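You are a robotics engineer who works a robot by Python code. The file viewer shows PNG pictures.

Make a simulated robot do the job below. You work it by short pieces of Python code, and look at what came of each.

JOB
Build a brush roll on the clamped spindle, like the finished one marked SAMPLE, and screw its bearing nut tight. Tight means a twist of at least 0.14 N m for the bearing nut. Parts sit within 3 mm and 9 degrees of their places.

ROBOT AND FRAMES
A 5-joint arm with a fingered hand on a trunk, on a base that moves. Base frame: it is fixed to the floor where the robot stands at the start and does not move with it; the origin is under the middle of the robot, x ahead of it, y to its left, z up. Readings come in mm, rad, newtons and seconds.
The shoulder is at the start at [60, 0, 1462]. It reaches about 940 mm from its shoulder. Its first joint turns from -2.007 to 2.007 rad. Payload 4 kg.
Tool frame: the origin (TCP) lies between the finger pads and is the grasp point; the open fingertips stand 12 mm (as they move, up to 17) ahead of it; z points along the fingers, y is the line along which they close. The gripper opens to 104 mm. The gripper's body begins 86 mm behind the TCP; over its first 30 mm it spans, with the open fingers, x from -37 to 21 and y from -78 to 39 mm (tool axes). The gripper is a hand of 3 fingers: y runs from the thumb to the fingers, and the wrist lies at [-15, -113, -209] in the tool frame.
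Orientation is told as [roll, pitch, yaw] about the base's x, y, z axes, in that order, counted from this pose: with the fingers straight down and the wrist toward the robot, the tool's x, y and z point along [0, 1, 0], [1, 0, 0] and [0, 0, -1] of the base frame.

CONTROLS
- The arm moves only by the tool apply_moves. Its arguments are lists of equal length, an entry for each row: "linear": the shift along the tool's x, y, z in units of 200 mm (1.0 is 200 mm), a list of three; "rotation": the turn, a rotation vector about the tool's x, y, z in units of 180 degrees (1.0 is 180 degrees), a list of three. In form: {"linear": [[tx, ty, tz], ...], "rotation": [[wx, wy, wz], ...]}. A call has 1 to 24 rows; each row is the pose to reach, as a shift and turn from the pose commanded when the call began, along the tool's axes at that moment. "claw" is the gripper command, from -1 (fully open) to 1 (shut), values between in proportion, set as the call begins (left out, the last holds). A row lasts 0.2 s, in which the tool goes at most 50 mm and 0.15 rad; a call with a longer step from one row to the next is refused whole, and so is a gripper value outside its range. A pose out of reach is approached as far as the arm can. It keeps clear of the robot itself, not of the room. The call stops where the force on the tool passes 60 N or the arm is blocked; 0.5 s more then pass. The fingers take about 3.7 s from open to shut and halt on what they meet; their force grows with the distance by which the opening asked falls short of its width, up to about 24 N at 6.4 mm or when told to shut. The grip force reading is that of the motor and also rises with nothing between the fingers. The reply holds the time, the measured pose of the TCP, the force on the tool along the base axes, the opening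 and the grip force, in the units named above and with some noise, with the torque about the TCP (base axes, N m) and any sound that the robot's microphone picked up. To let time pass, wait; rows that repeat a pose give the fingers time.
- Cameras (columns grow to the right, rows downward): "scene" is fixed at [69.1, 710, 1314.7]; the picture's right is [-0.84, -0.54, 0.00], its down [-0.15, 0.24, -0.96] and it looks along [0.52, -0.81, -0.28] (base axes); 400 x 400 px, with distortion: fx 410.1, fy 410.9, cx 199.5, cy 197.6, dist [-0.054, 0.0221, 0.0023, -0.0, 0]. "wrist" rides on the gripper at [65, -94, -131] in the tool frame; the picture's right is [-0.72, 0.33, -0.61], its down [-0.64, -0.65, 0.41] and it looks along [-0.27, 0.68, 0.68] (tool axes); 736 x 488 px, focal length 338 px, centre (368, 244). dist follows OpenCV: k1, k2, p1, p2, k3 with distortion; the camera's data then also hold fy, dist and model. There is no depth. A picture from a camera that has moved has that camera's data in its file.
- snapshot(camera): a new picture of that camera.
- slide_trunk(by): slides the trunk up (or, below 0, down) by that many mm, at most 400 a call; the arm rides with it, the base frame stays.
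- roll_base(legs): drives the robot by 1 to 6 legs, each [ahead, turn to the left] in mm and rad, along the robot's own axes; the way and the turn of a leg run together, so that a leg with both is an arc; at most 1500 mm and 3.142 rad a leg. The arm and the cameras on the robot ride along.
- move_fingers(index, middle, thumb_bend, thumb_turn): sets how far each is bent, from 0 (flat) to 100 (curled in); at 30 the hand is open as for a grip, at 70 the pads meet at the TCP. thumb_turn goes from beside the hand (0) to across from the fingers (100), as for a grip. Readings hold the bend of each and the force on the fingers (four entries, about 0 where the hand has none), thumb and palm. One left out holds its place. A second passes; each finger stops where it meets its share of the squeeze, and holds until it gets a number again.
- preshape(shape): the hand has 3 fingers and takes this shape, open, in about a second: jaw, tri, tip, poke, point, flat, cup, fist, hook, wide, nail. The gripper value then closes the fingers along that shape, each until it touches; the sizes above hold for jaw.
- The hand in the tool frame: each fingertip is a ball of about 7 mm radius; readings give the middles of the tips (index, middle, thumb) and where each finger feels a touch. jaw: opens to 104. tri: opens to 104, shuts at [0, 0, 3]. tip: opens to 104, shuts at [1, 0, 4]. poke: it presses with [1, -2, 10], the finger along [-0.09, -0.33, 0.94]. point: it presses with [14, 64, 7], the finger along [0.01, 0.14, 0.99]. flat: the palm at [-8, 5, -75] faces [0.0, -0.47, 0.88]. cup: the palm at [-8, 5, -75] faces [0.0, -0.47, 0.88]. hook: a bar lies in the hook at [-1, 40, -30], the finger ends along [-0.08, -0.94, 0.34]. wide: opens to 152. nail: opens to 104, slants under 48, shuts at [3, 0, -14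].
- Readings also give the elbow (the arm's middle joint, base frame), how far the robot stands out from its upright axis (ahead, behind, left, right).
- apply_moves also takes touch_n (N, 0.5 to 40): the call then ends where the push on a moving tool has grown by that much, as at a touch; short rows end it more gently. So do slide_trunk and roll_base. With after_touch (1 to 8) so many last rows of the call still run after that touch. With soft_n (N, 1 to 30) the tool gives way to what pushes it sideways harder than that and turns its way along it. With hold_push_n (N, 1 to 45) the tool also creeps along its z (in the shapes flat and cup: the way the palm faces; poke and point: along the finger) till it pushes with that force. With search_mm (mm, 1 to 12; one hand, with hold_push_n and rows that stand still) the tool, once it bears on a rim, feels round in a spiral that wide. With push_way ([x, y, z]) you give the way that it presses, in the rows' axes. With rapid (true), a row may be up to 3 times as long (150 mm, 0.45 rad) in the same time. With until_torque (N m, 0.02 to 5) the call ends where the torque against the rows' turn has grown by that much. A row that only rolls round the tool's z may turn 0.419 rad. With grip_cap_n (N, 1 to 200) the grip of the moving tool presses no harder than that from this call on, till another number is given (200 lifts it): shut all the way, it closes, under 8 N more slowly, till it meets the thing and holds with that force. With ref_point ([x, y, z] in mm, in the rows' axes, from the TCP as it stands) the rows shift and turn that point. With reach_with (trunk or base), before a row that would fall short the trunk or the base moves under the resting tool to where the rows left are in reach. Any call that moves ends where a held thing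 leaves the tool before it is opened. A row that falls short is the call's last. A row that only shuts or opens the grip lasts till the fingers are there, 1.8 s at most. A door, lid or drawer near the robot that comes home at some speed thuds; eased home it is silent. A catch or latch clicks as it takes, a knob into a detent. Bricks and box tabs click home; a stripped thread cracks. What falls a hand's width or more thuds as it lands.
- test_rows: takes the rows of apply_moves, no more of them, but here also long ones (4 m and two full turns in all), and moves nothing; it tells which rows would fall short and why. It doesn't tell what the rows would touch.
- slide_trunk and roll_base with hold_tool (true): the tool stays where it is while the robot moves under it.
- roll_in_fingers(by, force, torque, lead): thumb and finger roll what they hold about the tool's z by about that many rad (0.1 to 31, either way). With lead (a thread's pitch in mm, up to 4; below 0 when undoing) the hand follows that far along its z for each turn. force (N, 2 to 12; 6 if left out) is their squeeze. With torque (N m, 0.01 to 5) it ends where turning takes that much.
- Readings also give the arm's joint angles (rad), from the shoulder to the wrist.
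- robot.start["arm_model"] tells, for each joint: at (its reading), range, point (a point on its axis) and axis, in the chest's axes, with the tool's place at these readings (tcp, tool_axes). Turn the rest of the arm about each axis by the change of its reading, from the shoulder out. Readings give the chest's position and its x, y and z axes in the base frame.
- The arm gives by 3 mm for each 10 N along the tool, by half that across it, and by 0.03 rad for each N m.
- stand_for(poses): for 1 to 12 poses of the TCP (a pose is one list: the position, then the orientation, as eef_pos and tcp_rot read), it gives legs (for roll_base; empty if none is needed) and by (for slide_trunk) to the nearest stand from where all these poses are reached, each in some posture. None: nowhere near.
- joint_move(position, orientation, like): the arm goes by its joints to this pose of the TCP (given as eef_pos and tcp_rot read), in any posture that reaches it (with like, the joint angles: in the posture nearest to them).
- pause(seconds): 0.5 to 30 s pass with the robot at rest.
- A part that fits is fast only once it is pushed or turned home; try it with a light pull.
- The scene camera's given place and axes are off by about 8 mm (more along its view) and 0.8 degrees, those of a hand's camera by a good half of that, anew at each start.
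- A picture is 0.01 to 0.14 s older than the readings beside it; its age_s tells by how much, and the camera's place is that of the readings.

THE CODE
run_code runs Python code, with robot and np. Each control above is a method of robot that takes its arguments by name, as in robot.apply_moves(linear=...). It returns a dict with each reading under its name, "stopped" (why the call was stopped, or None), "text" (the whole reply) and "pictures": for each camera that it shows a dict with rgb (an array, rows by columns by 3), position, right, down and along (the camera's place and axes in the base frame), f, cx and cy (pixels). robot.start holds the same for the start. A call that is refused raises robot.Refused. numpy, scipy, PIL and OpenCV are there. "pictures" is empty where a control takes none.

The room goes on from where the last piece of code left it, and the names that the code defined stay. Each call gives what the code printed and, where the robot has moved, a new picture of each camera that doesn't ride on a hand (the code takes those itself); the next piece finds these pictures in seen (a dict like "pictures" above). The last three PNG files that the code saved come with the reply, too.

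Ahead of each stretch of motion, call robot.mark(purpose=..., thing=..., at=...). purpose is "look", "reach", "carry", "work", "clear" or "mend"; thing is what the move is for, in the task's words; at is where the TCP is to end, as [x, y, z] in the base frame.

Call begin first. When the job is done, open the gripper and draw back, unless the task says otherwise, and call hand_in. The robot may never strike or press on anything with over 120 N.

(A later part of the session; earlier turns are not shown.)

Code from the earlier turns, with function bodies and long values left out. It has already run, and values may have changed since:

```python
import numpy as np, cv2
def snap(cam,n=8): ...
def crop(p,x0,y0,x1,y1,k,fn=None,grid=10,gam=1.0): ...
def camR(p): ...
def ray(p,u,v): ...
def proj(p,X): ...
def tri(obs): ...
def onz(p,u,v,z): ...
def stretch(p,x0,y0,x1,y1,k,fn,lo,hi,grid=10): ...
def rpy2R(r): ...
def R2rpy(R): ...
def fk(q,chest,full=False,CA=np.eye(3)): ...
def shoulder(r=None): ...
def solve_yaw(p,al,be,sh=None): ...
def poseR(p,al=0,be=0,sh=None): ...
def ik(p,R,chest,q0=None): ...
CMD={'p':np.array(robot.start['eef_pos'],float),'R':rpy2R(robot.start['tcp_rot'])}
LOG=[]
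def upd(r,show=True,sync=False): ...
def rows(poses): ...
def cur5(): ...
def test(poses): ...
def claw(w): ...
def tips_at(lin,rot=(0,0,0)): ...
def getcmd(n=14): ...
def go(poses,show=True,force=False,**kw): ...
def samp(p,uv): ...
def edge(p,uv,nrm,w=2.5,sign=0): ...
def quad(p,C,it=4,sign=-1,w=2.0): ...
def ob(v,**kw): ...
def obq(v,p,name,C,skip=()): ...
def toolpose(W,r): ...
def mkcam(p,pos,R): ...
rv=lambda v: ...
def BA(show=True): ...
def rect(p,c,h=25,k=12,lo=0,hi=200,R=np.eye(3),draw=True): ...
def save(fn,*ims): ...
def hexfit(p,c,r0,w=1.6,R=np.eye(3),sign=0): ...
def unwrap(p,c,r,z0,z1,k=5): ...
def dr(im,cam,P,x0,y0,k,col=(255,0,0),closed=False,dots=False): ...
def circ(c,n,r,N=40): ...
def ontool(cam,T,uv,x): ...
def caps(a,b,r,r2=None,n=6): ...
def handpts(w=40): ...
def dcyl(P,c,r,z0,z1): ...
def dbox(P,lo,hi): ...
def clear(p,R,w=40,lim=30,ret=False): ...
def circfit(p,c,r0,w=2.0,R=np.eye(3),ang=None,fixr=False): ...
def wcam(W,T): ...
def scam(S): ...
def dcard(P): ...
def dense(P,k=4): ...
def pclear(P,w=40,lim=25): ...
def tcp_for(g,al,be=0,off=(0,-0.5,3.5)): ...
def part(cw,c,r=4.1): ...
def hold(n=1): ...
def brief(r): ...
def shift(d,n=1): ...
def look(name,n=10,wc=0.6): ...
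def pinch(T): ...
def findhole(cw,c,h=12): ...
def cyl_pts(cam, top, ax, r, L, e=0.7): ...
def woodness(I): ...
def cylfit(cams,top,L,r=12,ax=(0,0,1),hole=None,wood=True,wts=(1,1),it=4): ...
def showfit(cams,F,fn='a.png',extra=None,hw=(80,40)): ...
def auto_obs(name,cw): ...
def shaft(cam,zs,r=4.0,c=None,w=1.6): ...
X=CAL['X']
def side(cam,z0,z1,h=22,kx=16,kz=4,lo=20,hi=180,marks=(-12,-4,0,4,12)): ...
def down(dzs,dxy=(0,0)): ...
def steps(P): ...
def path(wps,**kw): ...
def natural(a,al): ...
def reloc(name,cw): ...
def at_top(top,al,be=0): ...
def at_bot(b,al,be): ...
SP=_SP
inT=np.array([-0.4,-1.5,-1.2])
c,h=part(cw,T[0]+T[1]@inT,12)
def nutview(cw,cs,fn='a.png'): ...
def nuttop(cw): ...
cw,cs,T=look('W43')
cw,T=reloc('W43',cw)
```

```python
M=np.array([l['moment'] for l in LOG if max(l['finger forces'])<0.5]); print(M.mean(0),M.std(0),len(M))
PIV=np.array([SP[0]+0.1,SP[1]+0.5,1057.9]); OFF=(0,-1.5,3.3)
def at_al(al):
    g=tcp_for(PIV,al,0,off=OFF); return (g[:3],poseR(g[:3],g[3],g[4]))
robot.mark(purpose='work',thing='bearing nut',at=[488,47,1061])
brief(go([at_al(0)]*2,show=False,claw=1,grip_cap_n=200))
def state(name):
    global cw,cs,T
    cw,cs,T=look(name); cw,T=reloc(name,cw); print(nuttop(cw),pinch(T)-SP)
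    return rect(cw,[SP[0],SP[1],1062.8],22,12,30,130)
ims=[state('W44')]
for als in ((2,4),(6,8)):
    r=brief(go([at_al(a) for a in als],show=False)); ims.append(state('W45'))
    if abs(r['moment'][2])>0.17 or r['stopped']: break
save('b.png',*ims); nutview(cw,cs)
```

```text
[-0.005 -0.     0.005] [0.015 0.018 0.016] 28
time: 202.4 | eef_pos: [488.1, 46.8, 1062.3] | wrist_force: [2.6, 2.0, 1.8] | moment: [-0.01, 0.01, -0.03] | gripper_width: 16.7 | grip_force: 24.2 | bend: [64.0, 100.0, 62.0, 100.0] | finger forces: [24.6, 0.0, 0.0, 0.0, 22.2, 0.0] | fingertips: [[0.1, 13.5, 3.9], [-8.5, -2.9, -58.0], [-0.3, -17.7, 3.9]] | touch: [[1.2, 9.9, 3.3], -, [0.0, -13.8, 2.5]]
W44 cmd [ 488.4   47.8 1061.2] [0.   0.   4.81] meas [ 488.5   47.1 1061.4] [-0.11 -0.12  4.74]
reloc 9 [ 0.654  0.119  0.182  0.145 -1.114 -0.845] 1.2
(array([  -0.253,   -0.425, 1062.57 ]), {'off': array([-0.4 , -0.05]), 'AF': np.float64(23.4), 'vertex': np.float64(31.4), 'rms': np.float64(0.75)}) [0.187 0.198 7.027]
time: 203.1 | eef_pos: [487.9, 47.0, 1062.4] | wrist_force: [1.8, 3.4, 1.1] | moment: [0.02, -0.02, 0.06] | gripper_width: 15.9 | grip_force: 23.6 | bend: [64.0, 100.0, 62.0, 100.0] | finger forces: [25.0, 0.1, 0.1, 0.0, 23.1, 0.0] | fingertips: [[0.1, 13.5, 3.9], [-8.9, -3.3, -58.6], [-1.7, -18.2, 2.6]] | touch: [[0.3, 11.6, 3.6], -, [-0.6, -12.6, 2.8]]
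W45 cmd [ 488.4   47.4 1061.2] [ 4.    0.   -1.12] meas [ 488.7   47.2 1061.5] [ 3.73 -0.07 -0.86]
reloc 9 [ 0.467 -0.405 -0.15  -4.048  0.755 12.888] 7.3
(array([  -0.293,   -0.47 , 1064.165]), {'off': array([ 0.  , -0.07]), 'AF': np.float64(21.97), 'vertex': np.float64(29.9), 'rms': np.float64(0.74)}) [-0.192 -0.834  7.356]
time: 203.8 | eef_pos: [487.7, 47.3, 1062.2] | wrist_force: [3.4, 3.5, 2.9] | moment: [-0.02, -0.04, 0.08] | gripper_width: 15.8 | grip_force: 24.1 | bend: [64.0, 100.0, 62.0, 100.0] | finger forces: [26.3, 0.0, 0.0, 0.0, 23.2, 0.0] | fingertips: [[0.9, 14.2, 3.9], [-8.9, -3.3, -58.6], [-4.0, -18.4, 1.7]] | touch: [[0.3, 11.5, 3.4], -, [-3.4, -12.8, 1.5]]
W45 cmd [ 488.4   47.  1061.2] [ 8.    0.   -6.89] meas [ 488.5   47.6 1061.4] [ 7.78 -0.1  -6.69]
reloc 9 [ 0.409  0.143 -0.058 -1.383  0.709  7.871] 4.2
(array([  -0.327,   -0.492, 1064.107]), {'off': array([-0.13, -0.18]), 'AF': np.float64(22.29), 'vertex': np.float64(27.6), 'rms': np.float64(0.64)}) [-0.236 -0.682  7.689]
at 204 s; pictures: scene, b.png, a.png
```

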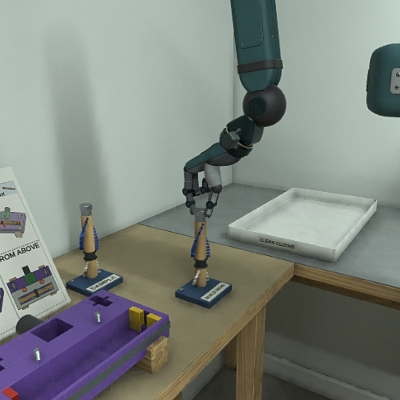

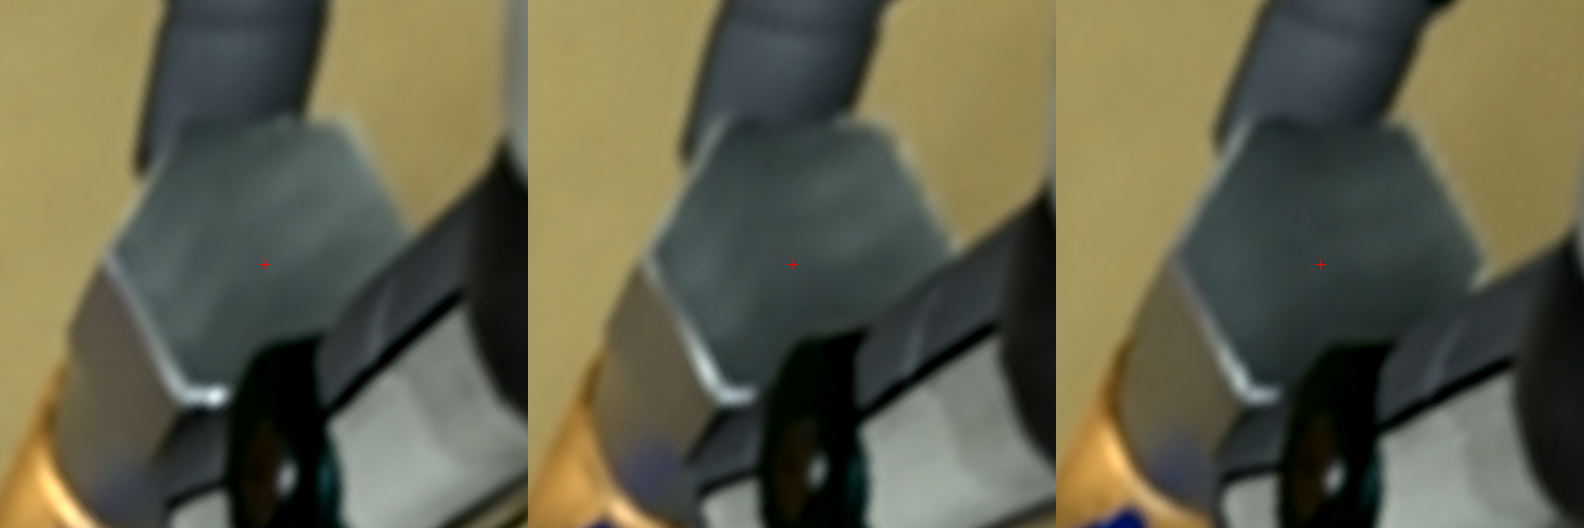

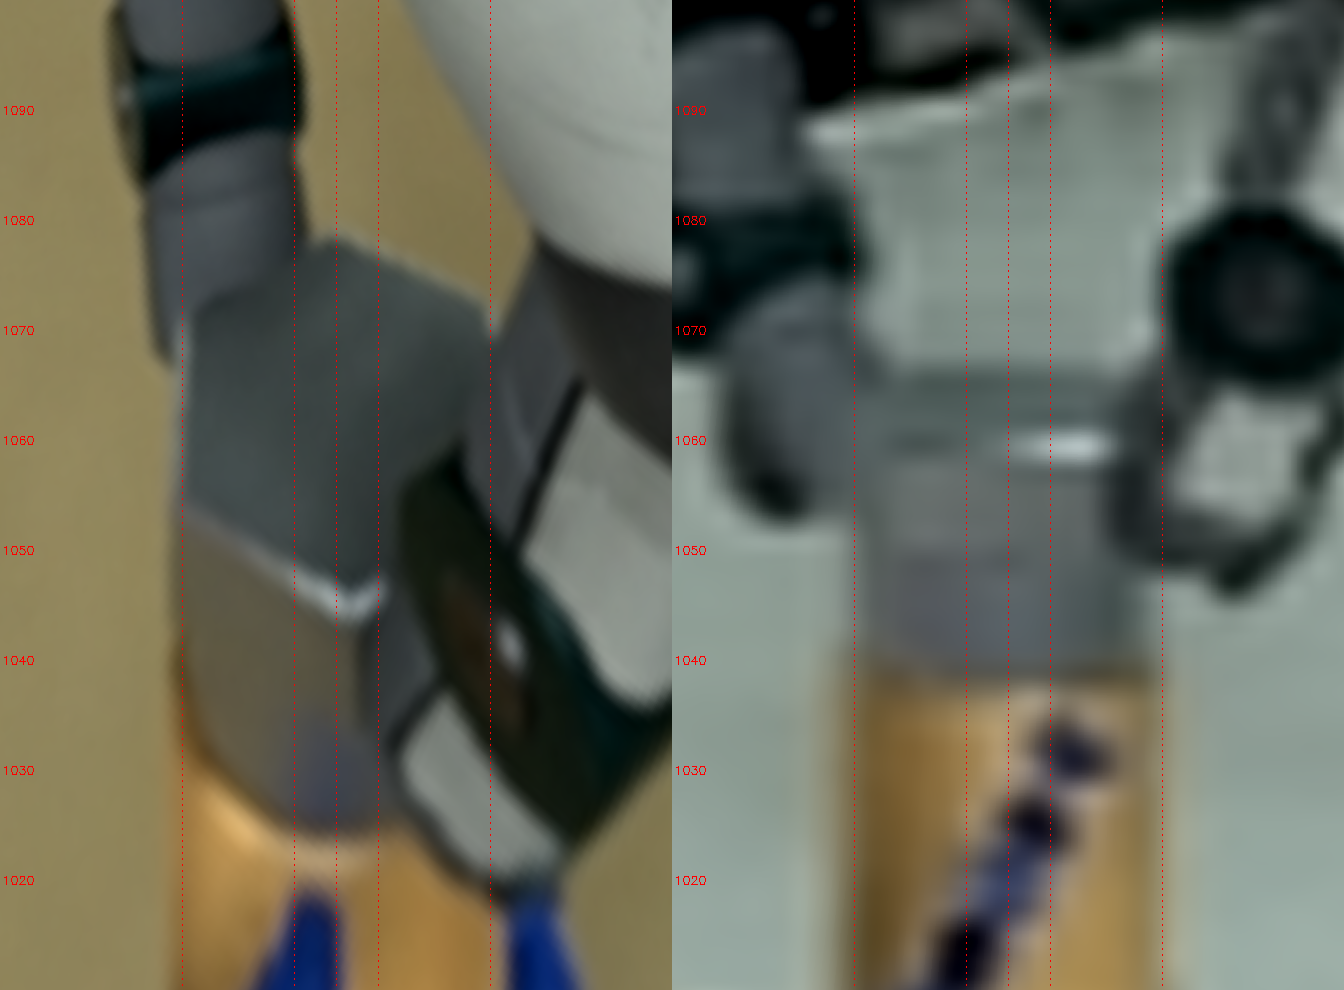

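```python
def state(name):
    global cw,cs,T
    cw,cs,T=look(name,wc=0.3); print(nuttop(cw))
    return rect(cw,[SP[0],SP[1],1062.8],22,9,30,130)
ims=[]
for als in ((10,12),(14,16),(18,20),(22,24)):
    r=brief(go([at_al(a) for a in als],show=False)); ims.append(state('W46')); AL=als[-1]
    if r['moment'][2]>0.165 or r['stopped'] or np.linalg.norm(r['wrist_force'])>16 or min(r['finger forces'][0],r['finger forces'][4])<12: break
save('b.png',*ims); nutview(cw,cs)
```

```text
time: 204.7 | eef_pos: [487.7, 47.0, 1062.3] | wrist_force: [3.7, 2.4, 3.2] | moment: [-0.01, -0.02, 0.14] | gripper_width: 15.3 | grip_force: 23.8 | bend: [64.0, 100.0, 62.0, 100.0] | finger forces: [26.8, 0.0, 0.1, 0.0, 23.6, 0.0] | fingertips: [[0.9, 14.2, 3.9], [-8.9, -3.3, -58.6], [-4.0, -17.7, 1.8]] | touch: [[0.3, 11.2, 4.1], -, [-3.7, -12.7, 2.4]]
W46 cmd [ 488.3   46.6 1061.1] [ 12.     0.   -12.39] meas [ 488.2   46.9 1061.3] [ 11.78   0.09 -12.09]
(array([  -0.528,   -0.771, 1063.624]), {'off': array([-0.17, -0.09]), 'AF': np.float64(22.0), 'vertex': np.float64(30.5), 'rms': np.float64(0.6)})
time: 205.6 | eef_pos: [488.9, 46.5, 1062.1] | wrist_force: [3.3, 0.7, 3.0] | moment: [-0.01, 0.0, 0.22] | gripper_width: 15.3 | grip_force: 23.5 | bend: [64.0, 100.0, 62.0, 100.0] | finger forces: [27.0, 0.0, 0.0, 0.0, 24.2, 0.0] | fingertips: [[2.6, 13.1, 4.2], [-8.9, -3.3, -58.6], [-4.0, -17.7, 1.8]] | touch: [[1.4, 10.7, 3.4], -, [-3.5, -13.2, 2.6]]
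W46 cmd [ 488.1   46.3 1061.1] [ 16.     0.   -17.48] meas [ 488.7   46.6 1061.3] [ 15.92  -0.14 -17.28]
(array([  -0.286,   -0.429, 1064.507]), {'off': array([-0.06,  0.02]), 'AF': np.float64(22.14), 'vertex': np.float64(30.1), 'rms': np.float64(0.66)})
at 206 s; pictures: scene, b.png, a.png
```

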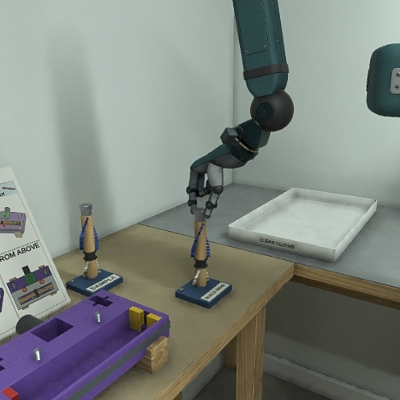

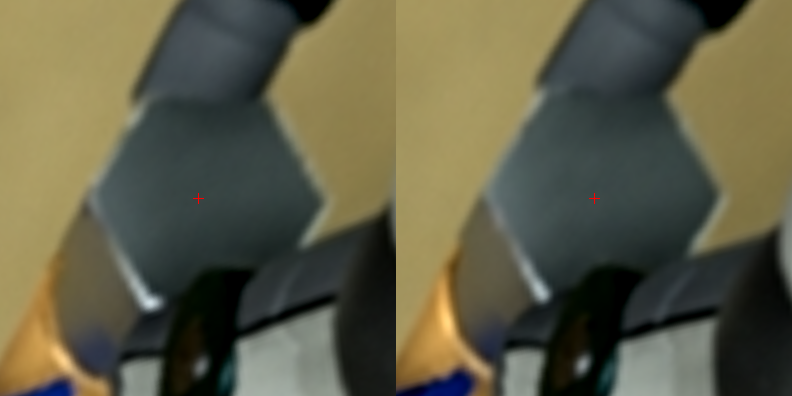

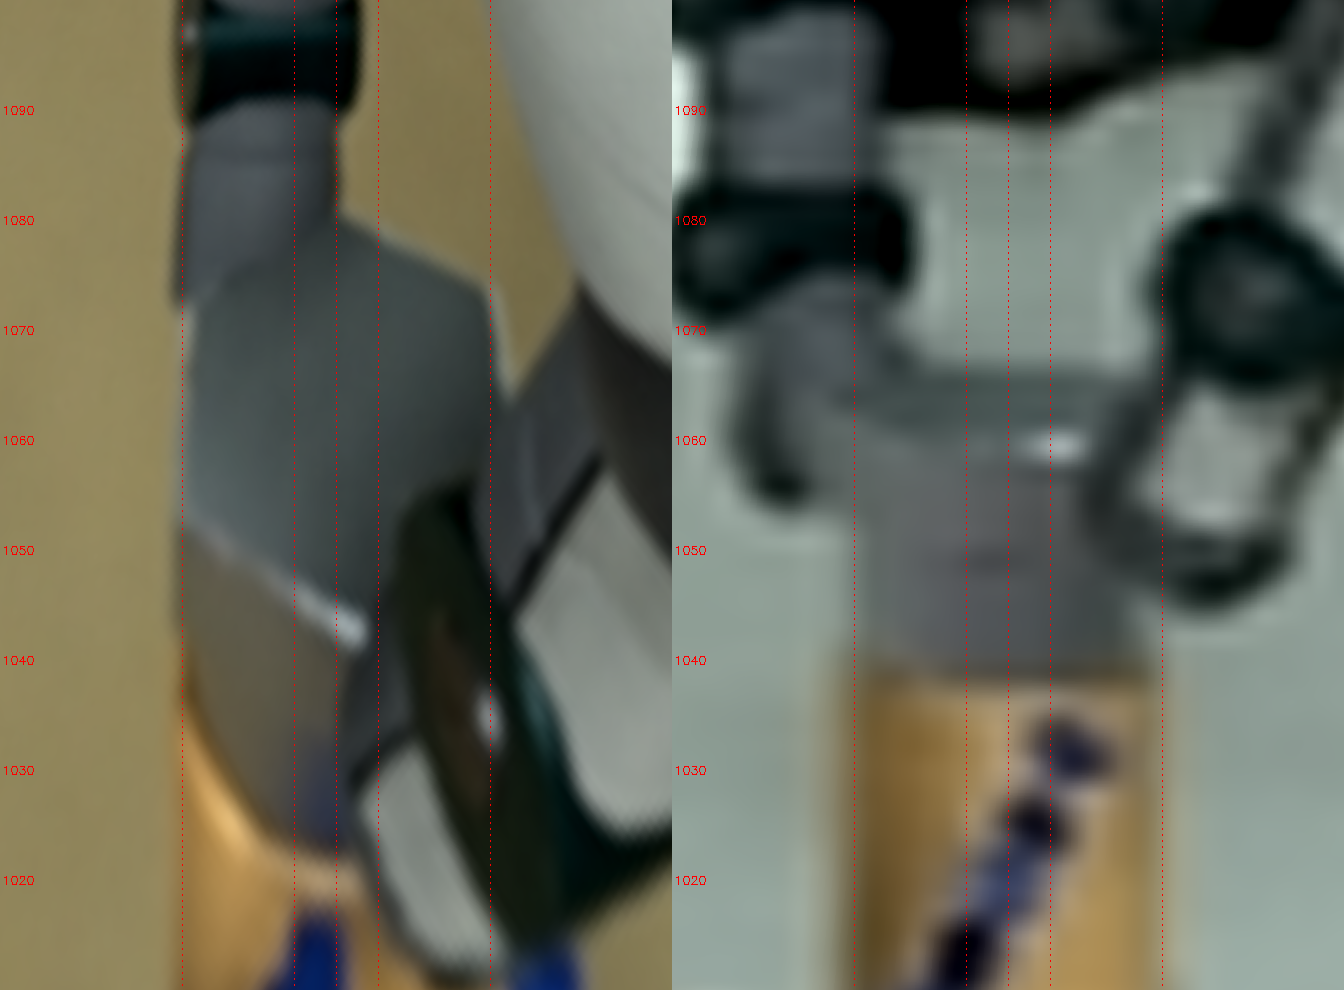

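```python
r=brief(upd(robot.pause(seconds=0.5),False))
assert r['moment'][2]>0.17
c5=cur5(); P=path([[c5[0]-3,c5[1]-8,1095,c5[3],0],[478,10,1160,c5[3],0]],step=20); print(pclear(P,40)); test(P)
robot.mark(purpose='clear',thing='bearing nut',at=[478,10,1160])
brief(go(hold(5)+P,show=False,claw=claw(70)))
cw,cs,T=look('W47',12)
crop(cw,0,0,736,488,2,'b.png',grid=50)
ims=[side(cs,880,1080,kx=5,kz=5,h=35,marks=()),side(cw,880,1080,kx=5,kz=5,h=35,marks=())]
_SP=SP; SP=X['sampnut']; ims.insert(1,side(cs,880,1080,kx=5,kz=5,h=35,marks=())); ims.append(side(cw,880,1080,kx=5,kz=5,h=35,marks=())); SP=_SP
save('a.png',*ims); print(nuttop(cw))
save('c.png',unwrap(cs,SP,17,895,1045,5),unwrap(cs,X['sampnut'],17,895,1045,5))
print([ (l['time'],x) for l in LOG for x in l['text'].split('\n') if any(w in x for w in('sound','thud','crack','click','heard'))])
```

```text
time: 206.1 | eef_pos: [488.8, 46.5, 1062.0] | wrist_force: [3.6, -1.6, 2.9] | mean force: [2.29, -1.27, 2.91] | moment: [-0.01, -0.03, 0.19] | gripper_width: 15.3 | grip_force: 24.0 | bend: [64.0, 100.0, 62.0, 100.0] | finger forces: [27.0, 0.1, 0.0, 0.2, 24.4, 0.0] | fingertips: [[2.6, 13.1, 4.2], [-8.9, -3.3, -58.6], [-3.0, -17.7, 1.9]] | touch: [[1.9, 11.8, 3.9], -, [-1.4, -13.0, 2.9]]
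{'index/spindle': 19.6, 'index/stack': 15.9, 'thumb/spindle': 16.8, 'thumb/stack': 14.9}
every row is in reach
fingertips at the last pose, as now bent (base frame): [[492.0, 7.0, 1157.0], [465.0, -12.0, 1214.0], [460.0, 14.0, 1157.0]]
time: 210.4 | eef_pos: [477.8, 11.8, 1158.7] | wrist_force: [1.1, 0.1, 0.5] | moment: [0.0, 0.0, -0.01] | gripper_width: 71.3 | grip_force: 0.0 | bend: [42.0, 93.0, 43.0, 100.0] | finger forces: [0.0, 0.0, 0.0, 0.0, 0.0, 0.0] | fingertips: [[-0.3, 41.5, 4.5], [-9.3, -4.3, -46.8], [-0.3, -42.2, 3.0]]
W47 cmd [ 478.   10. 1160.] [ 16.     0.   -22.68] meas [ 478.4   11.1 1159.1] [ 16.01  -0.15 -22.71]
(array([  -0.331,   -1.061, 1064.698]), {'off': array([-0.01,  0.  ]), 'AF': np.float64(23.42), 'vertex': np.float64(28.9), 'rms': np.float64(0.22)})
[]
at 210 s; pictures: scene, b.png, a.png, c.png
```

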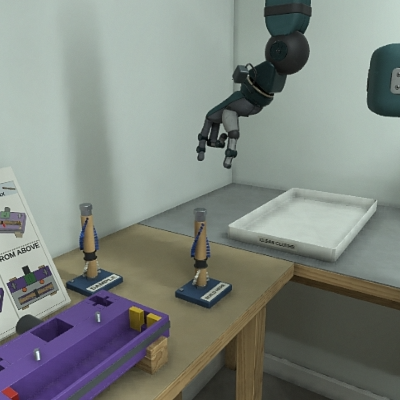

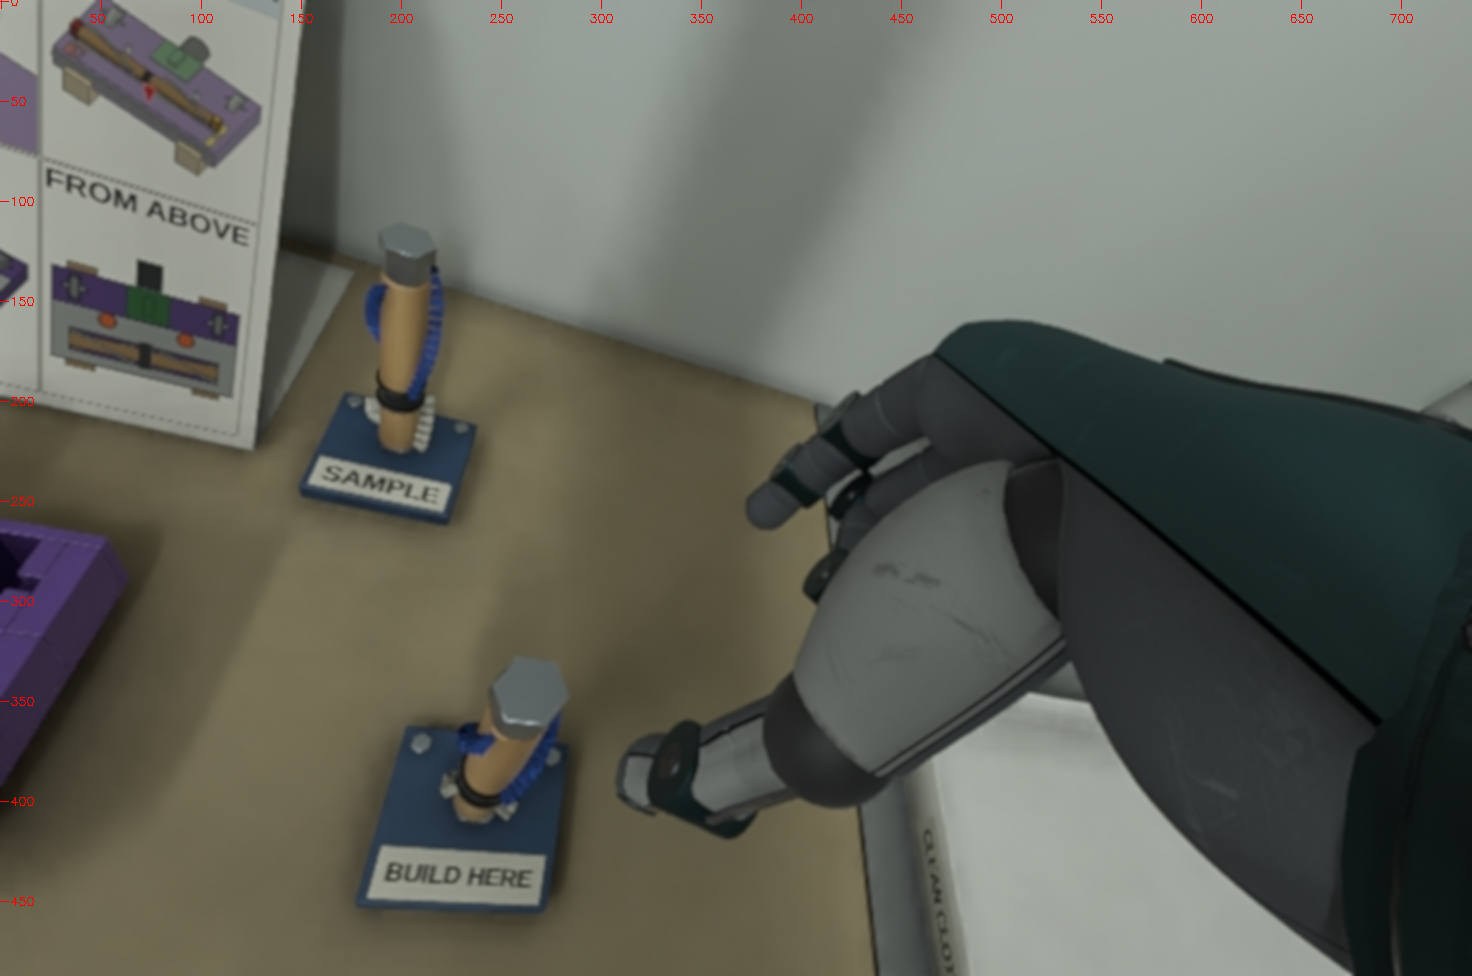

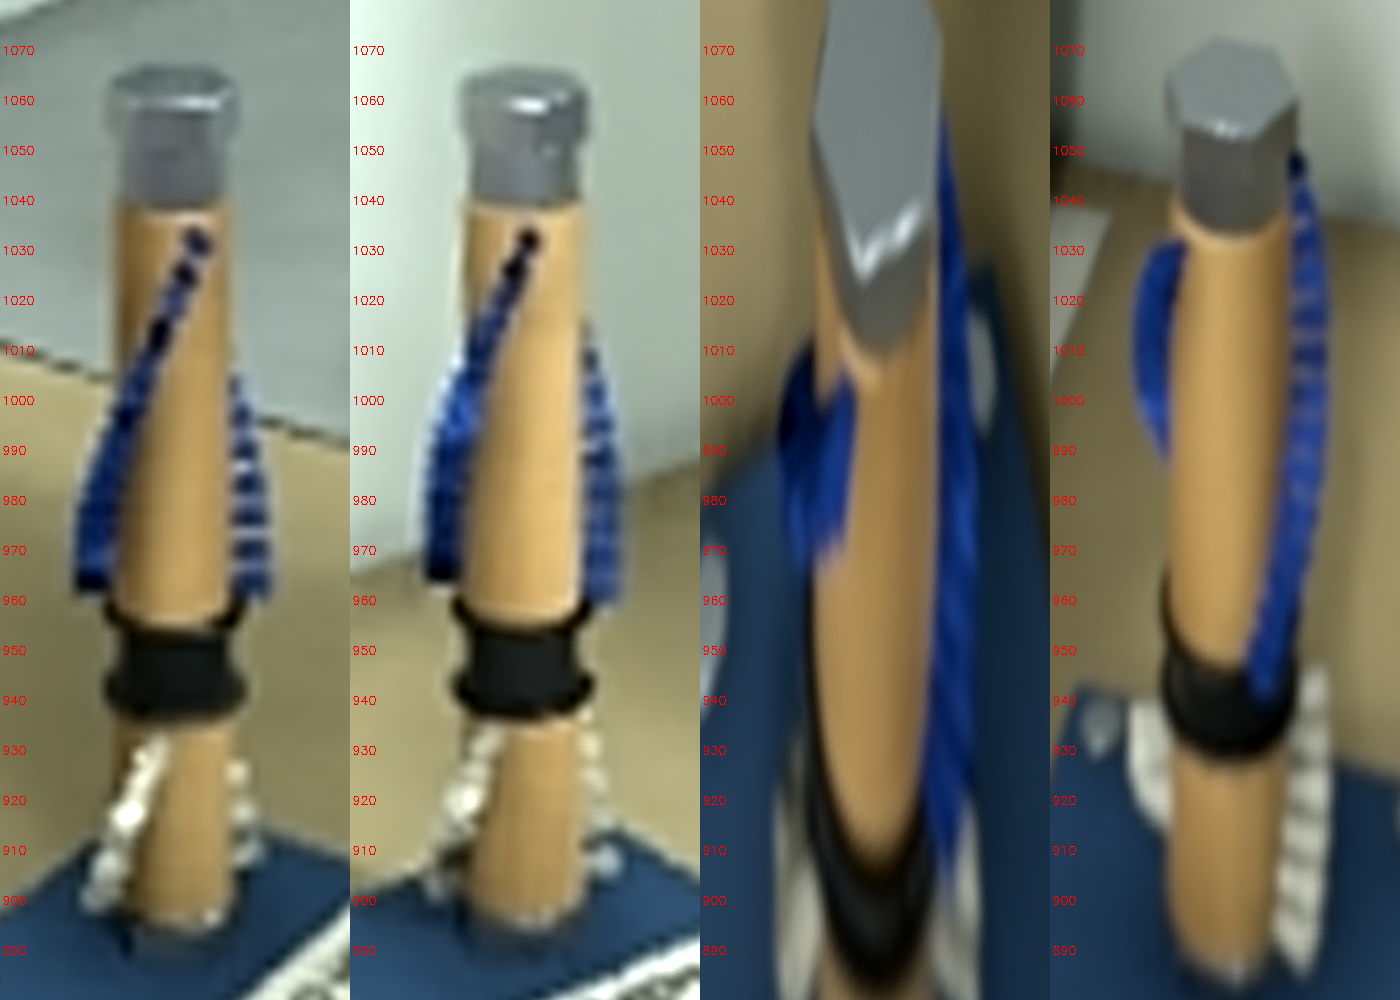

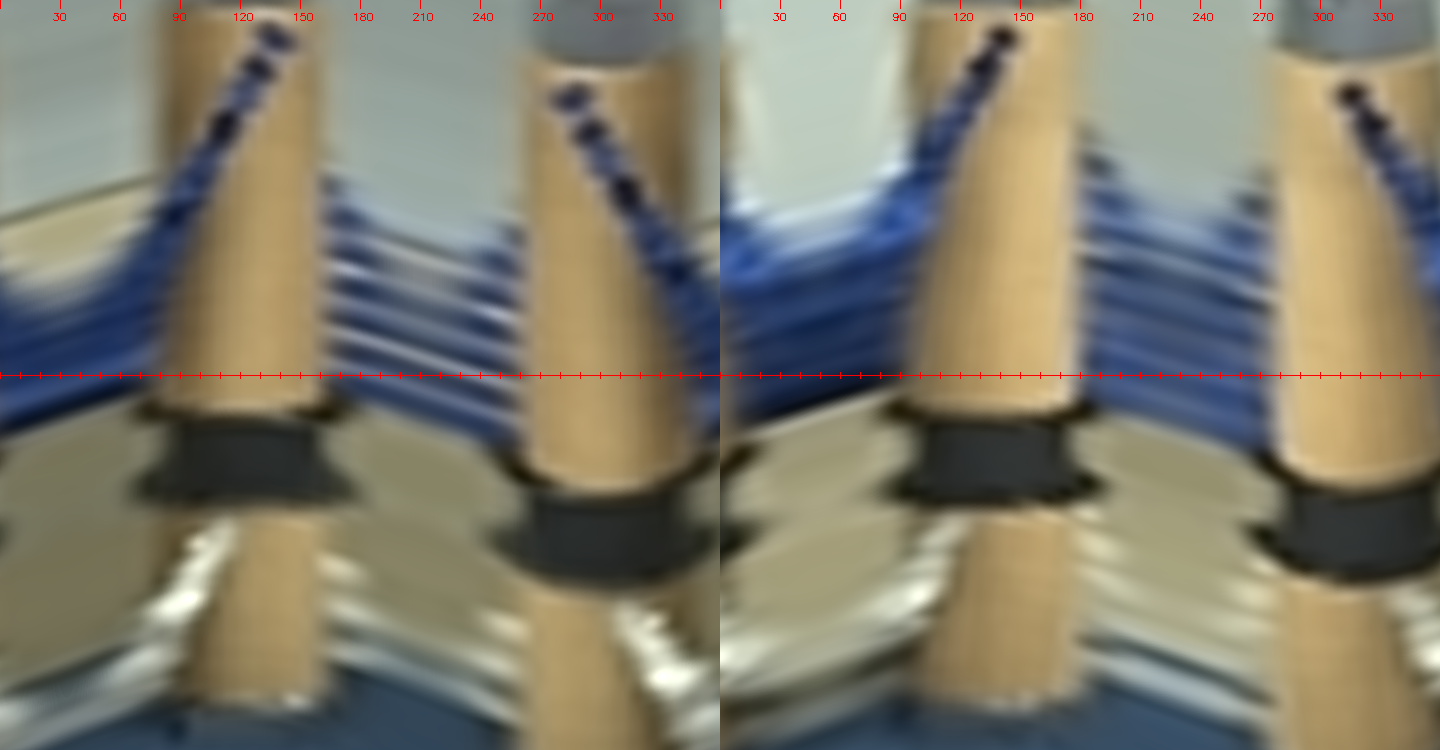

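Request:
hand_in()

```text
Handed in.
```

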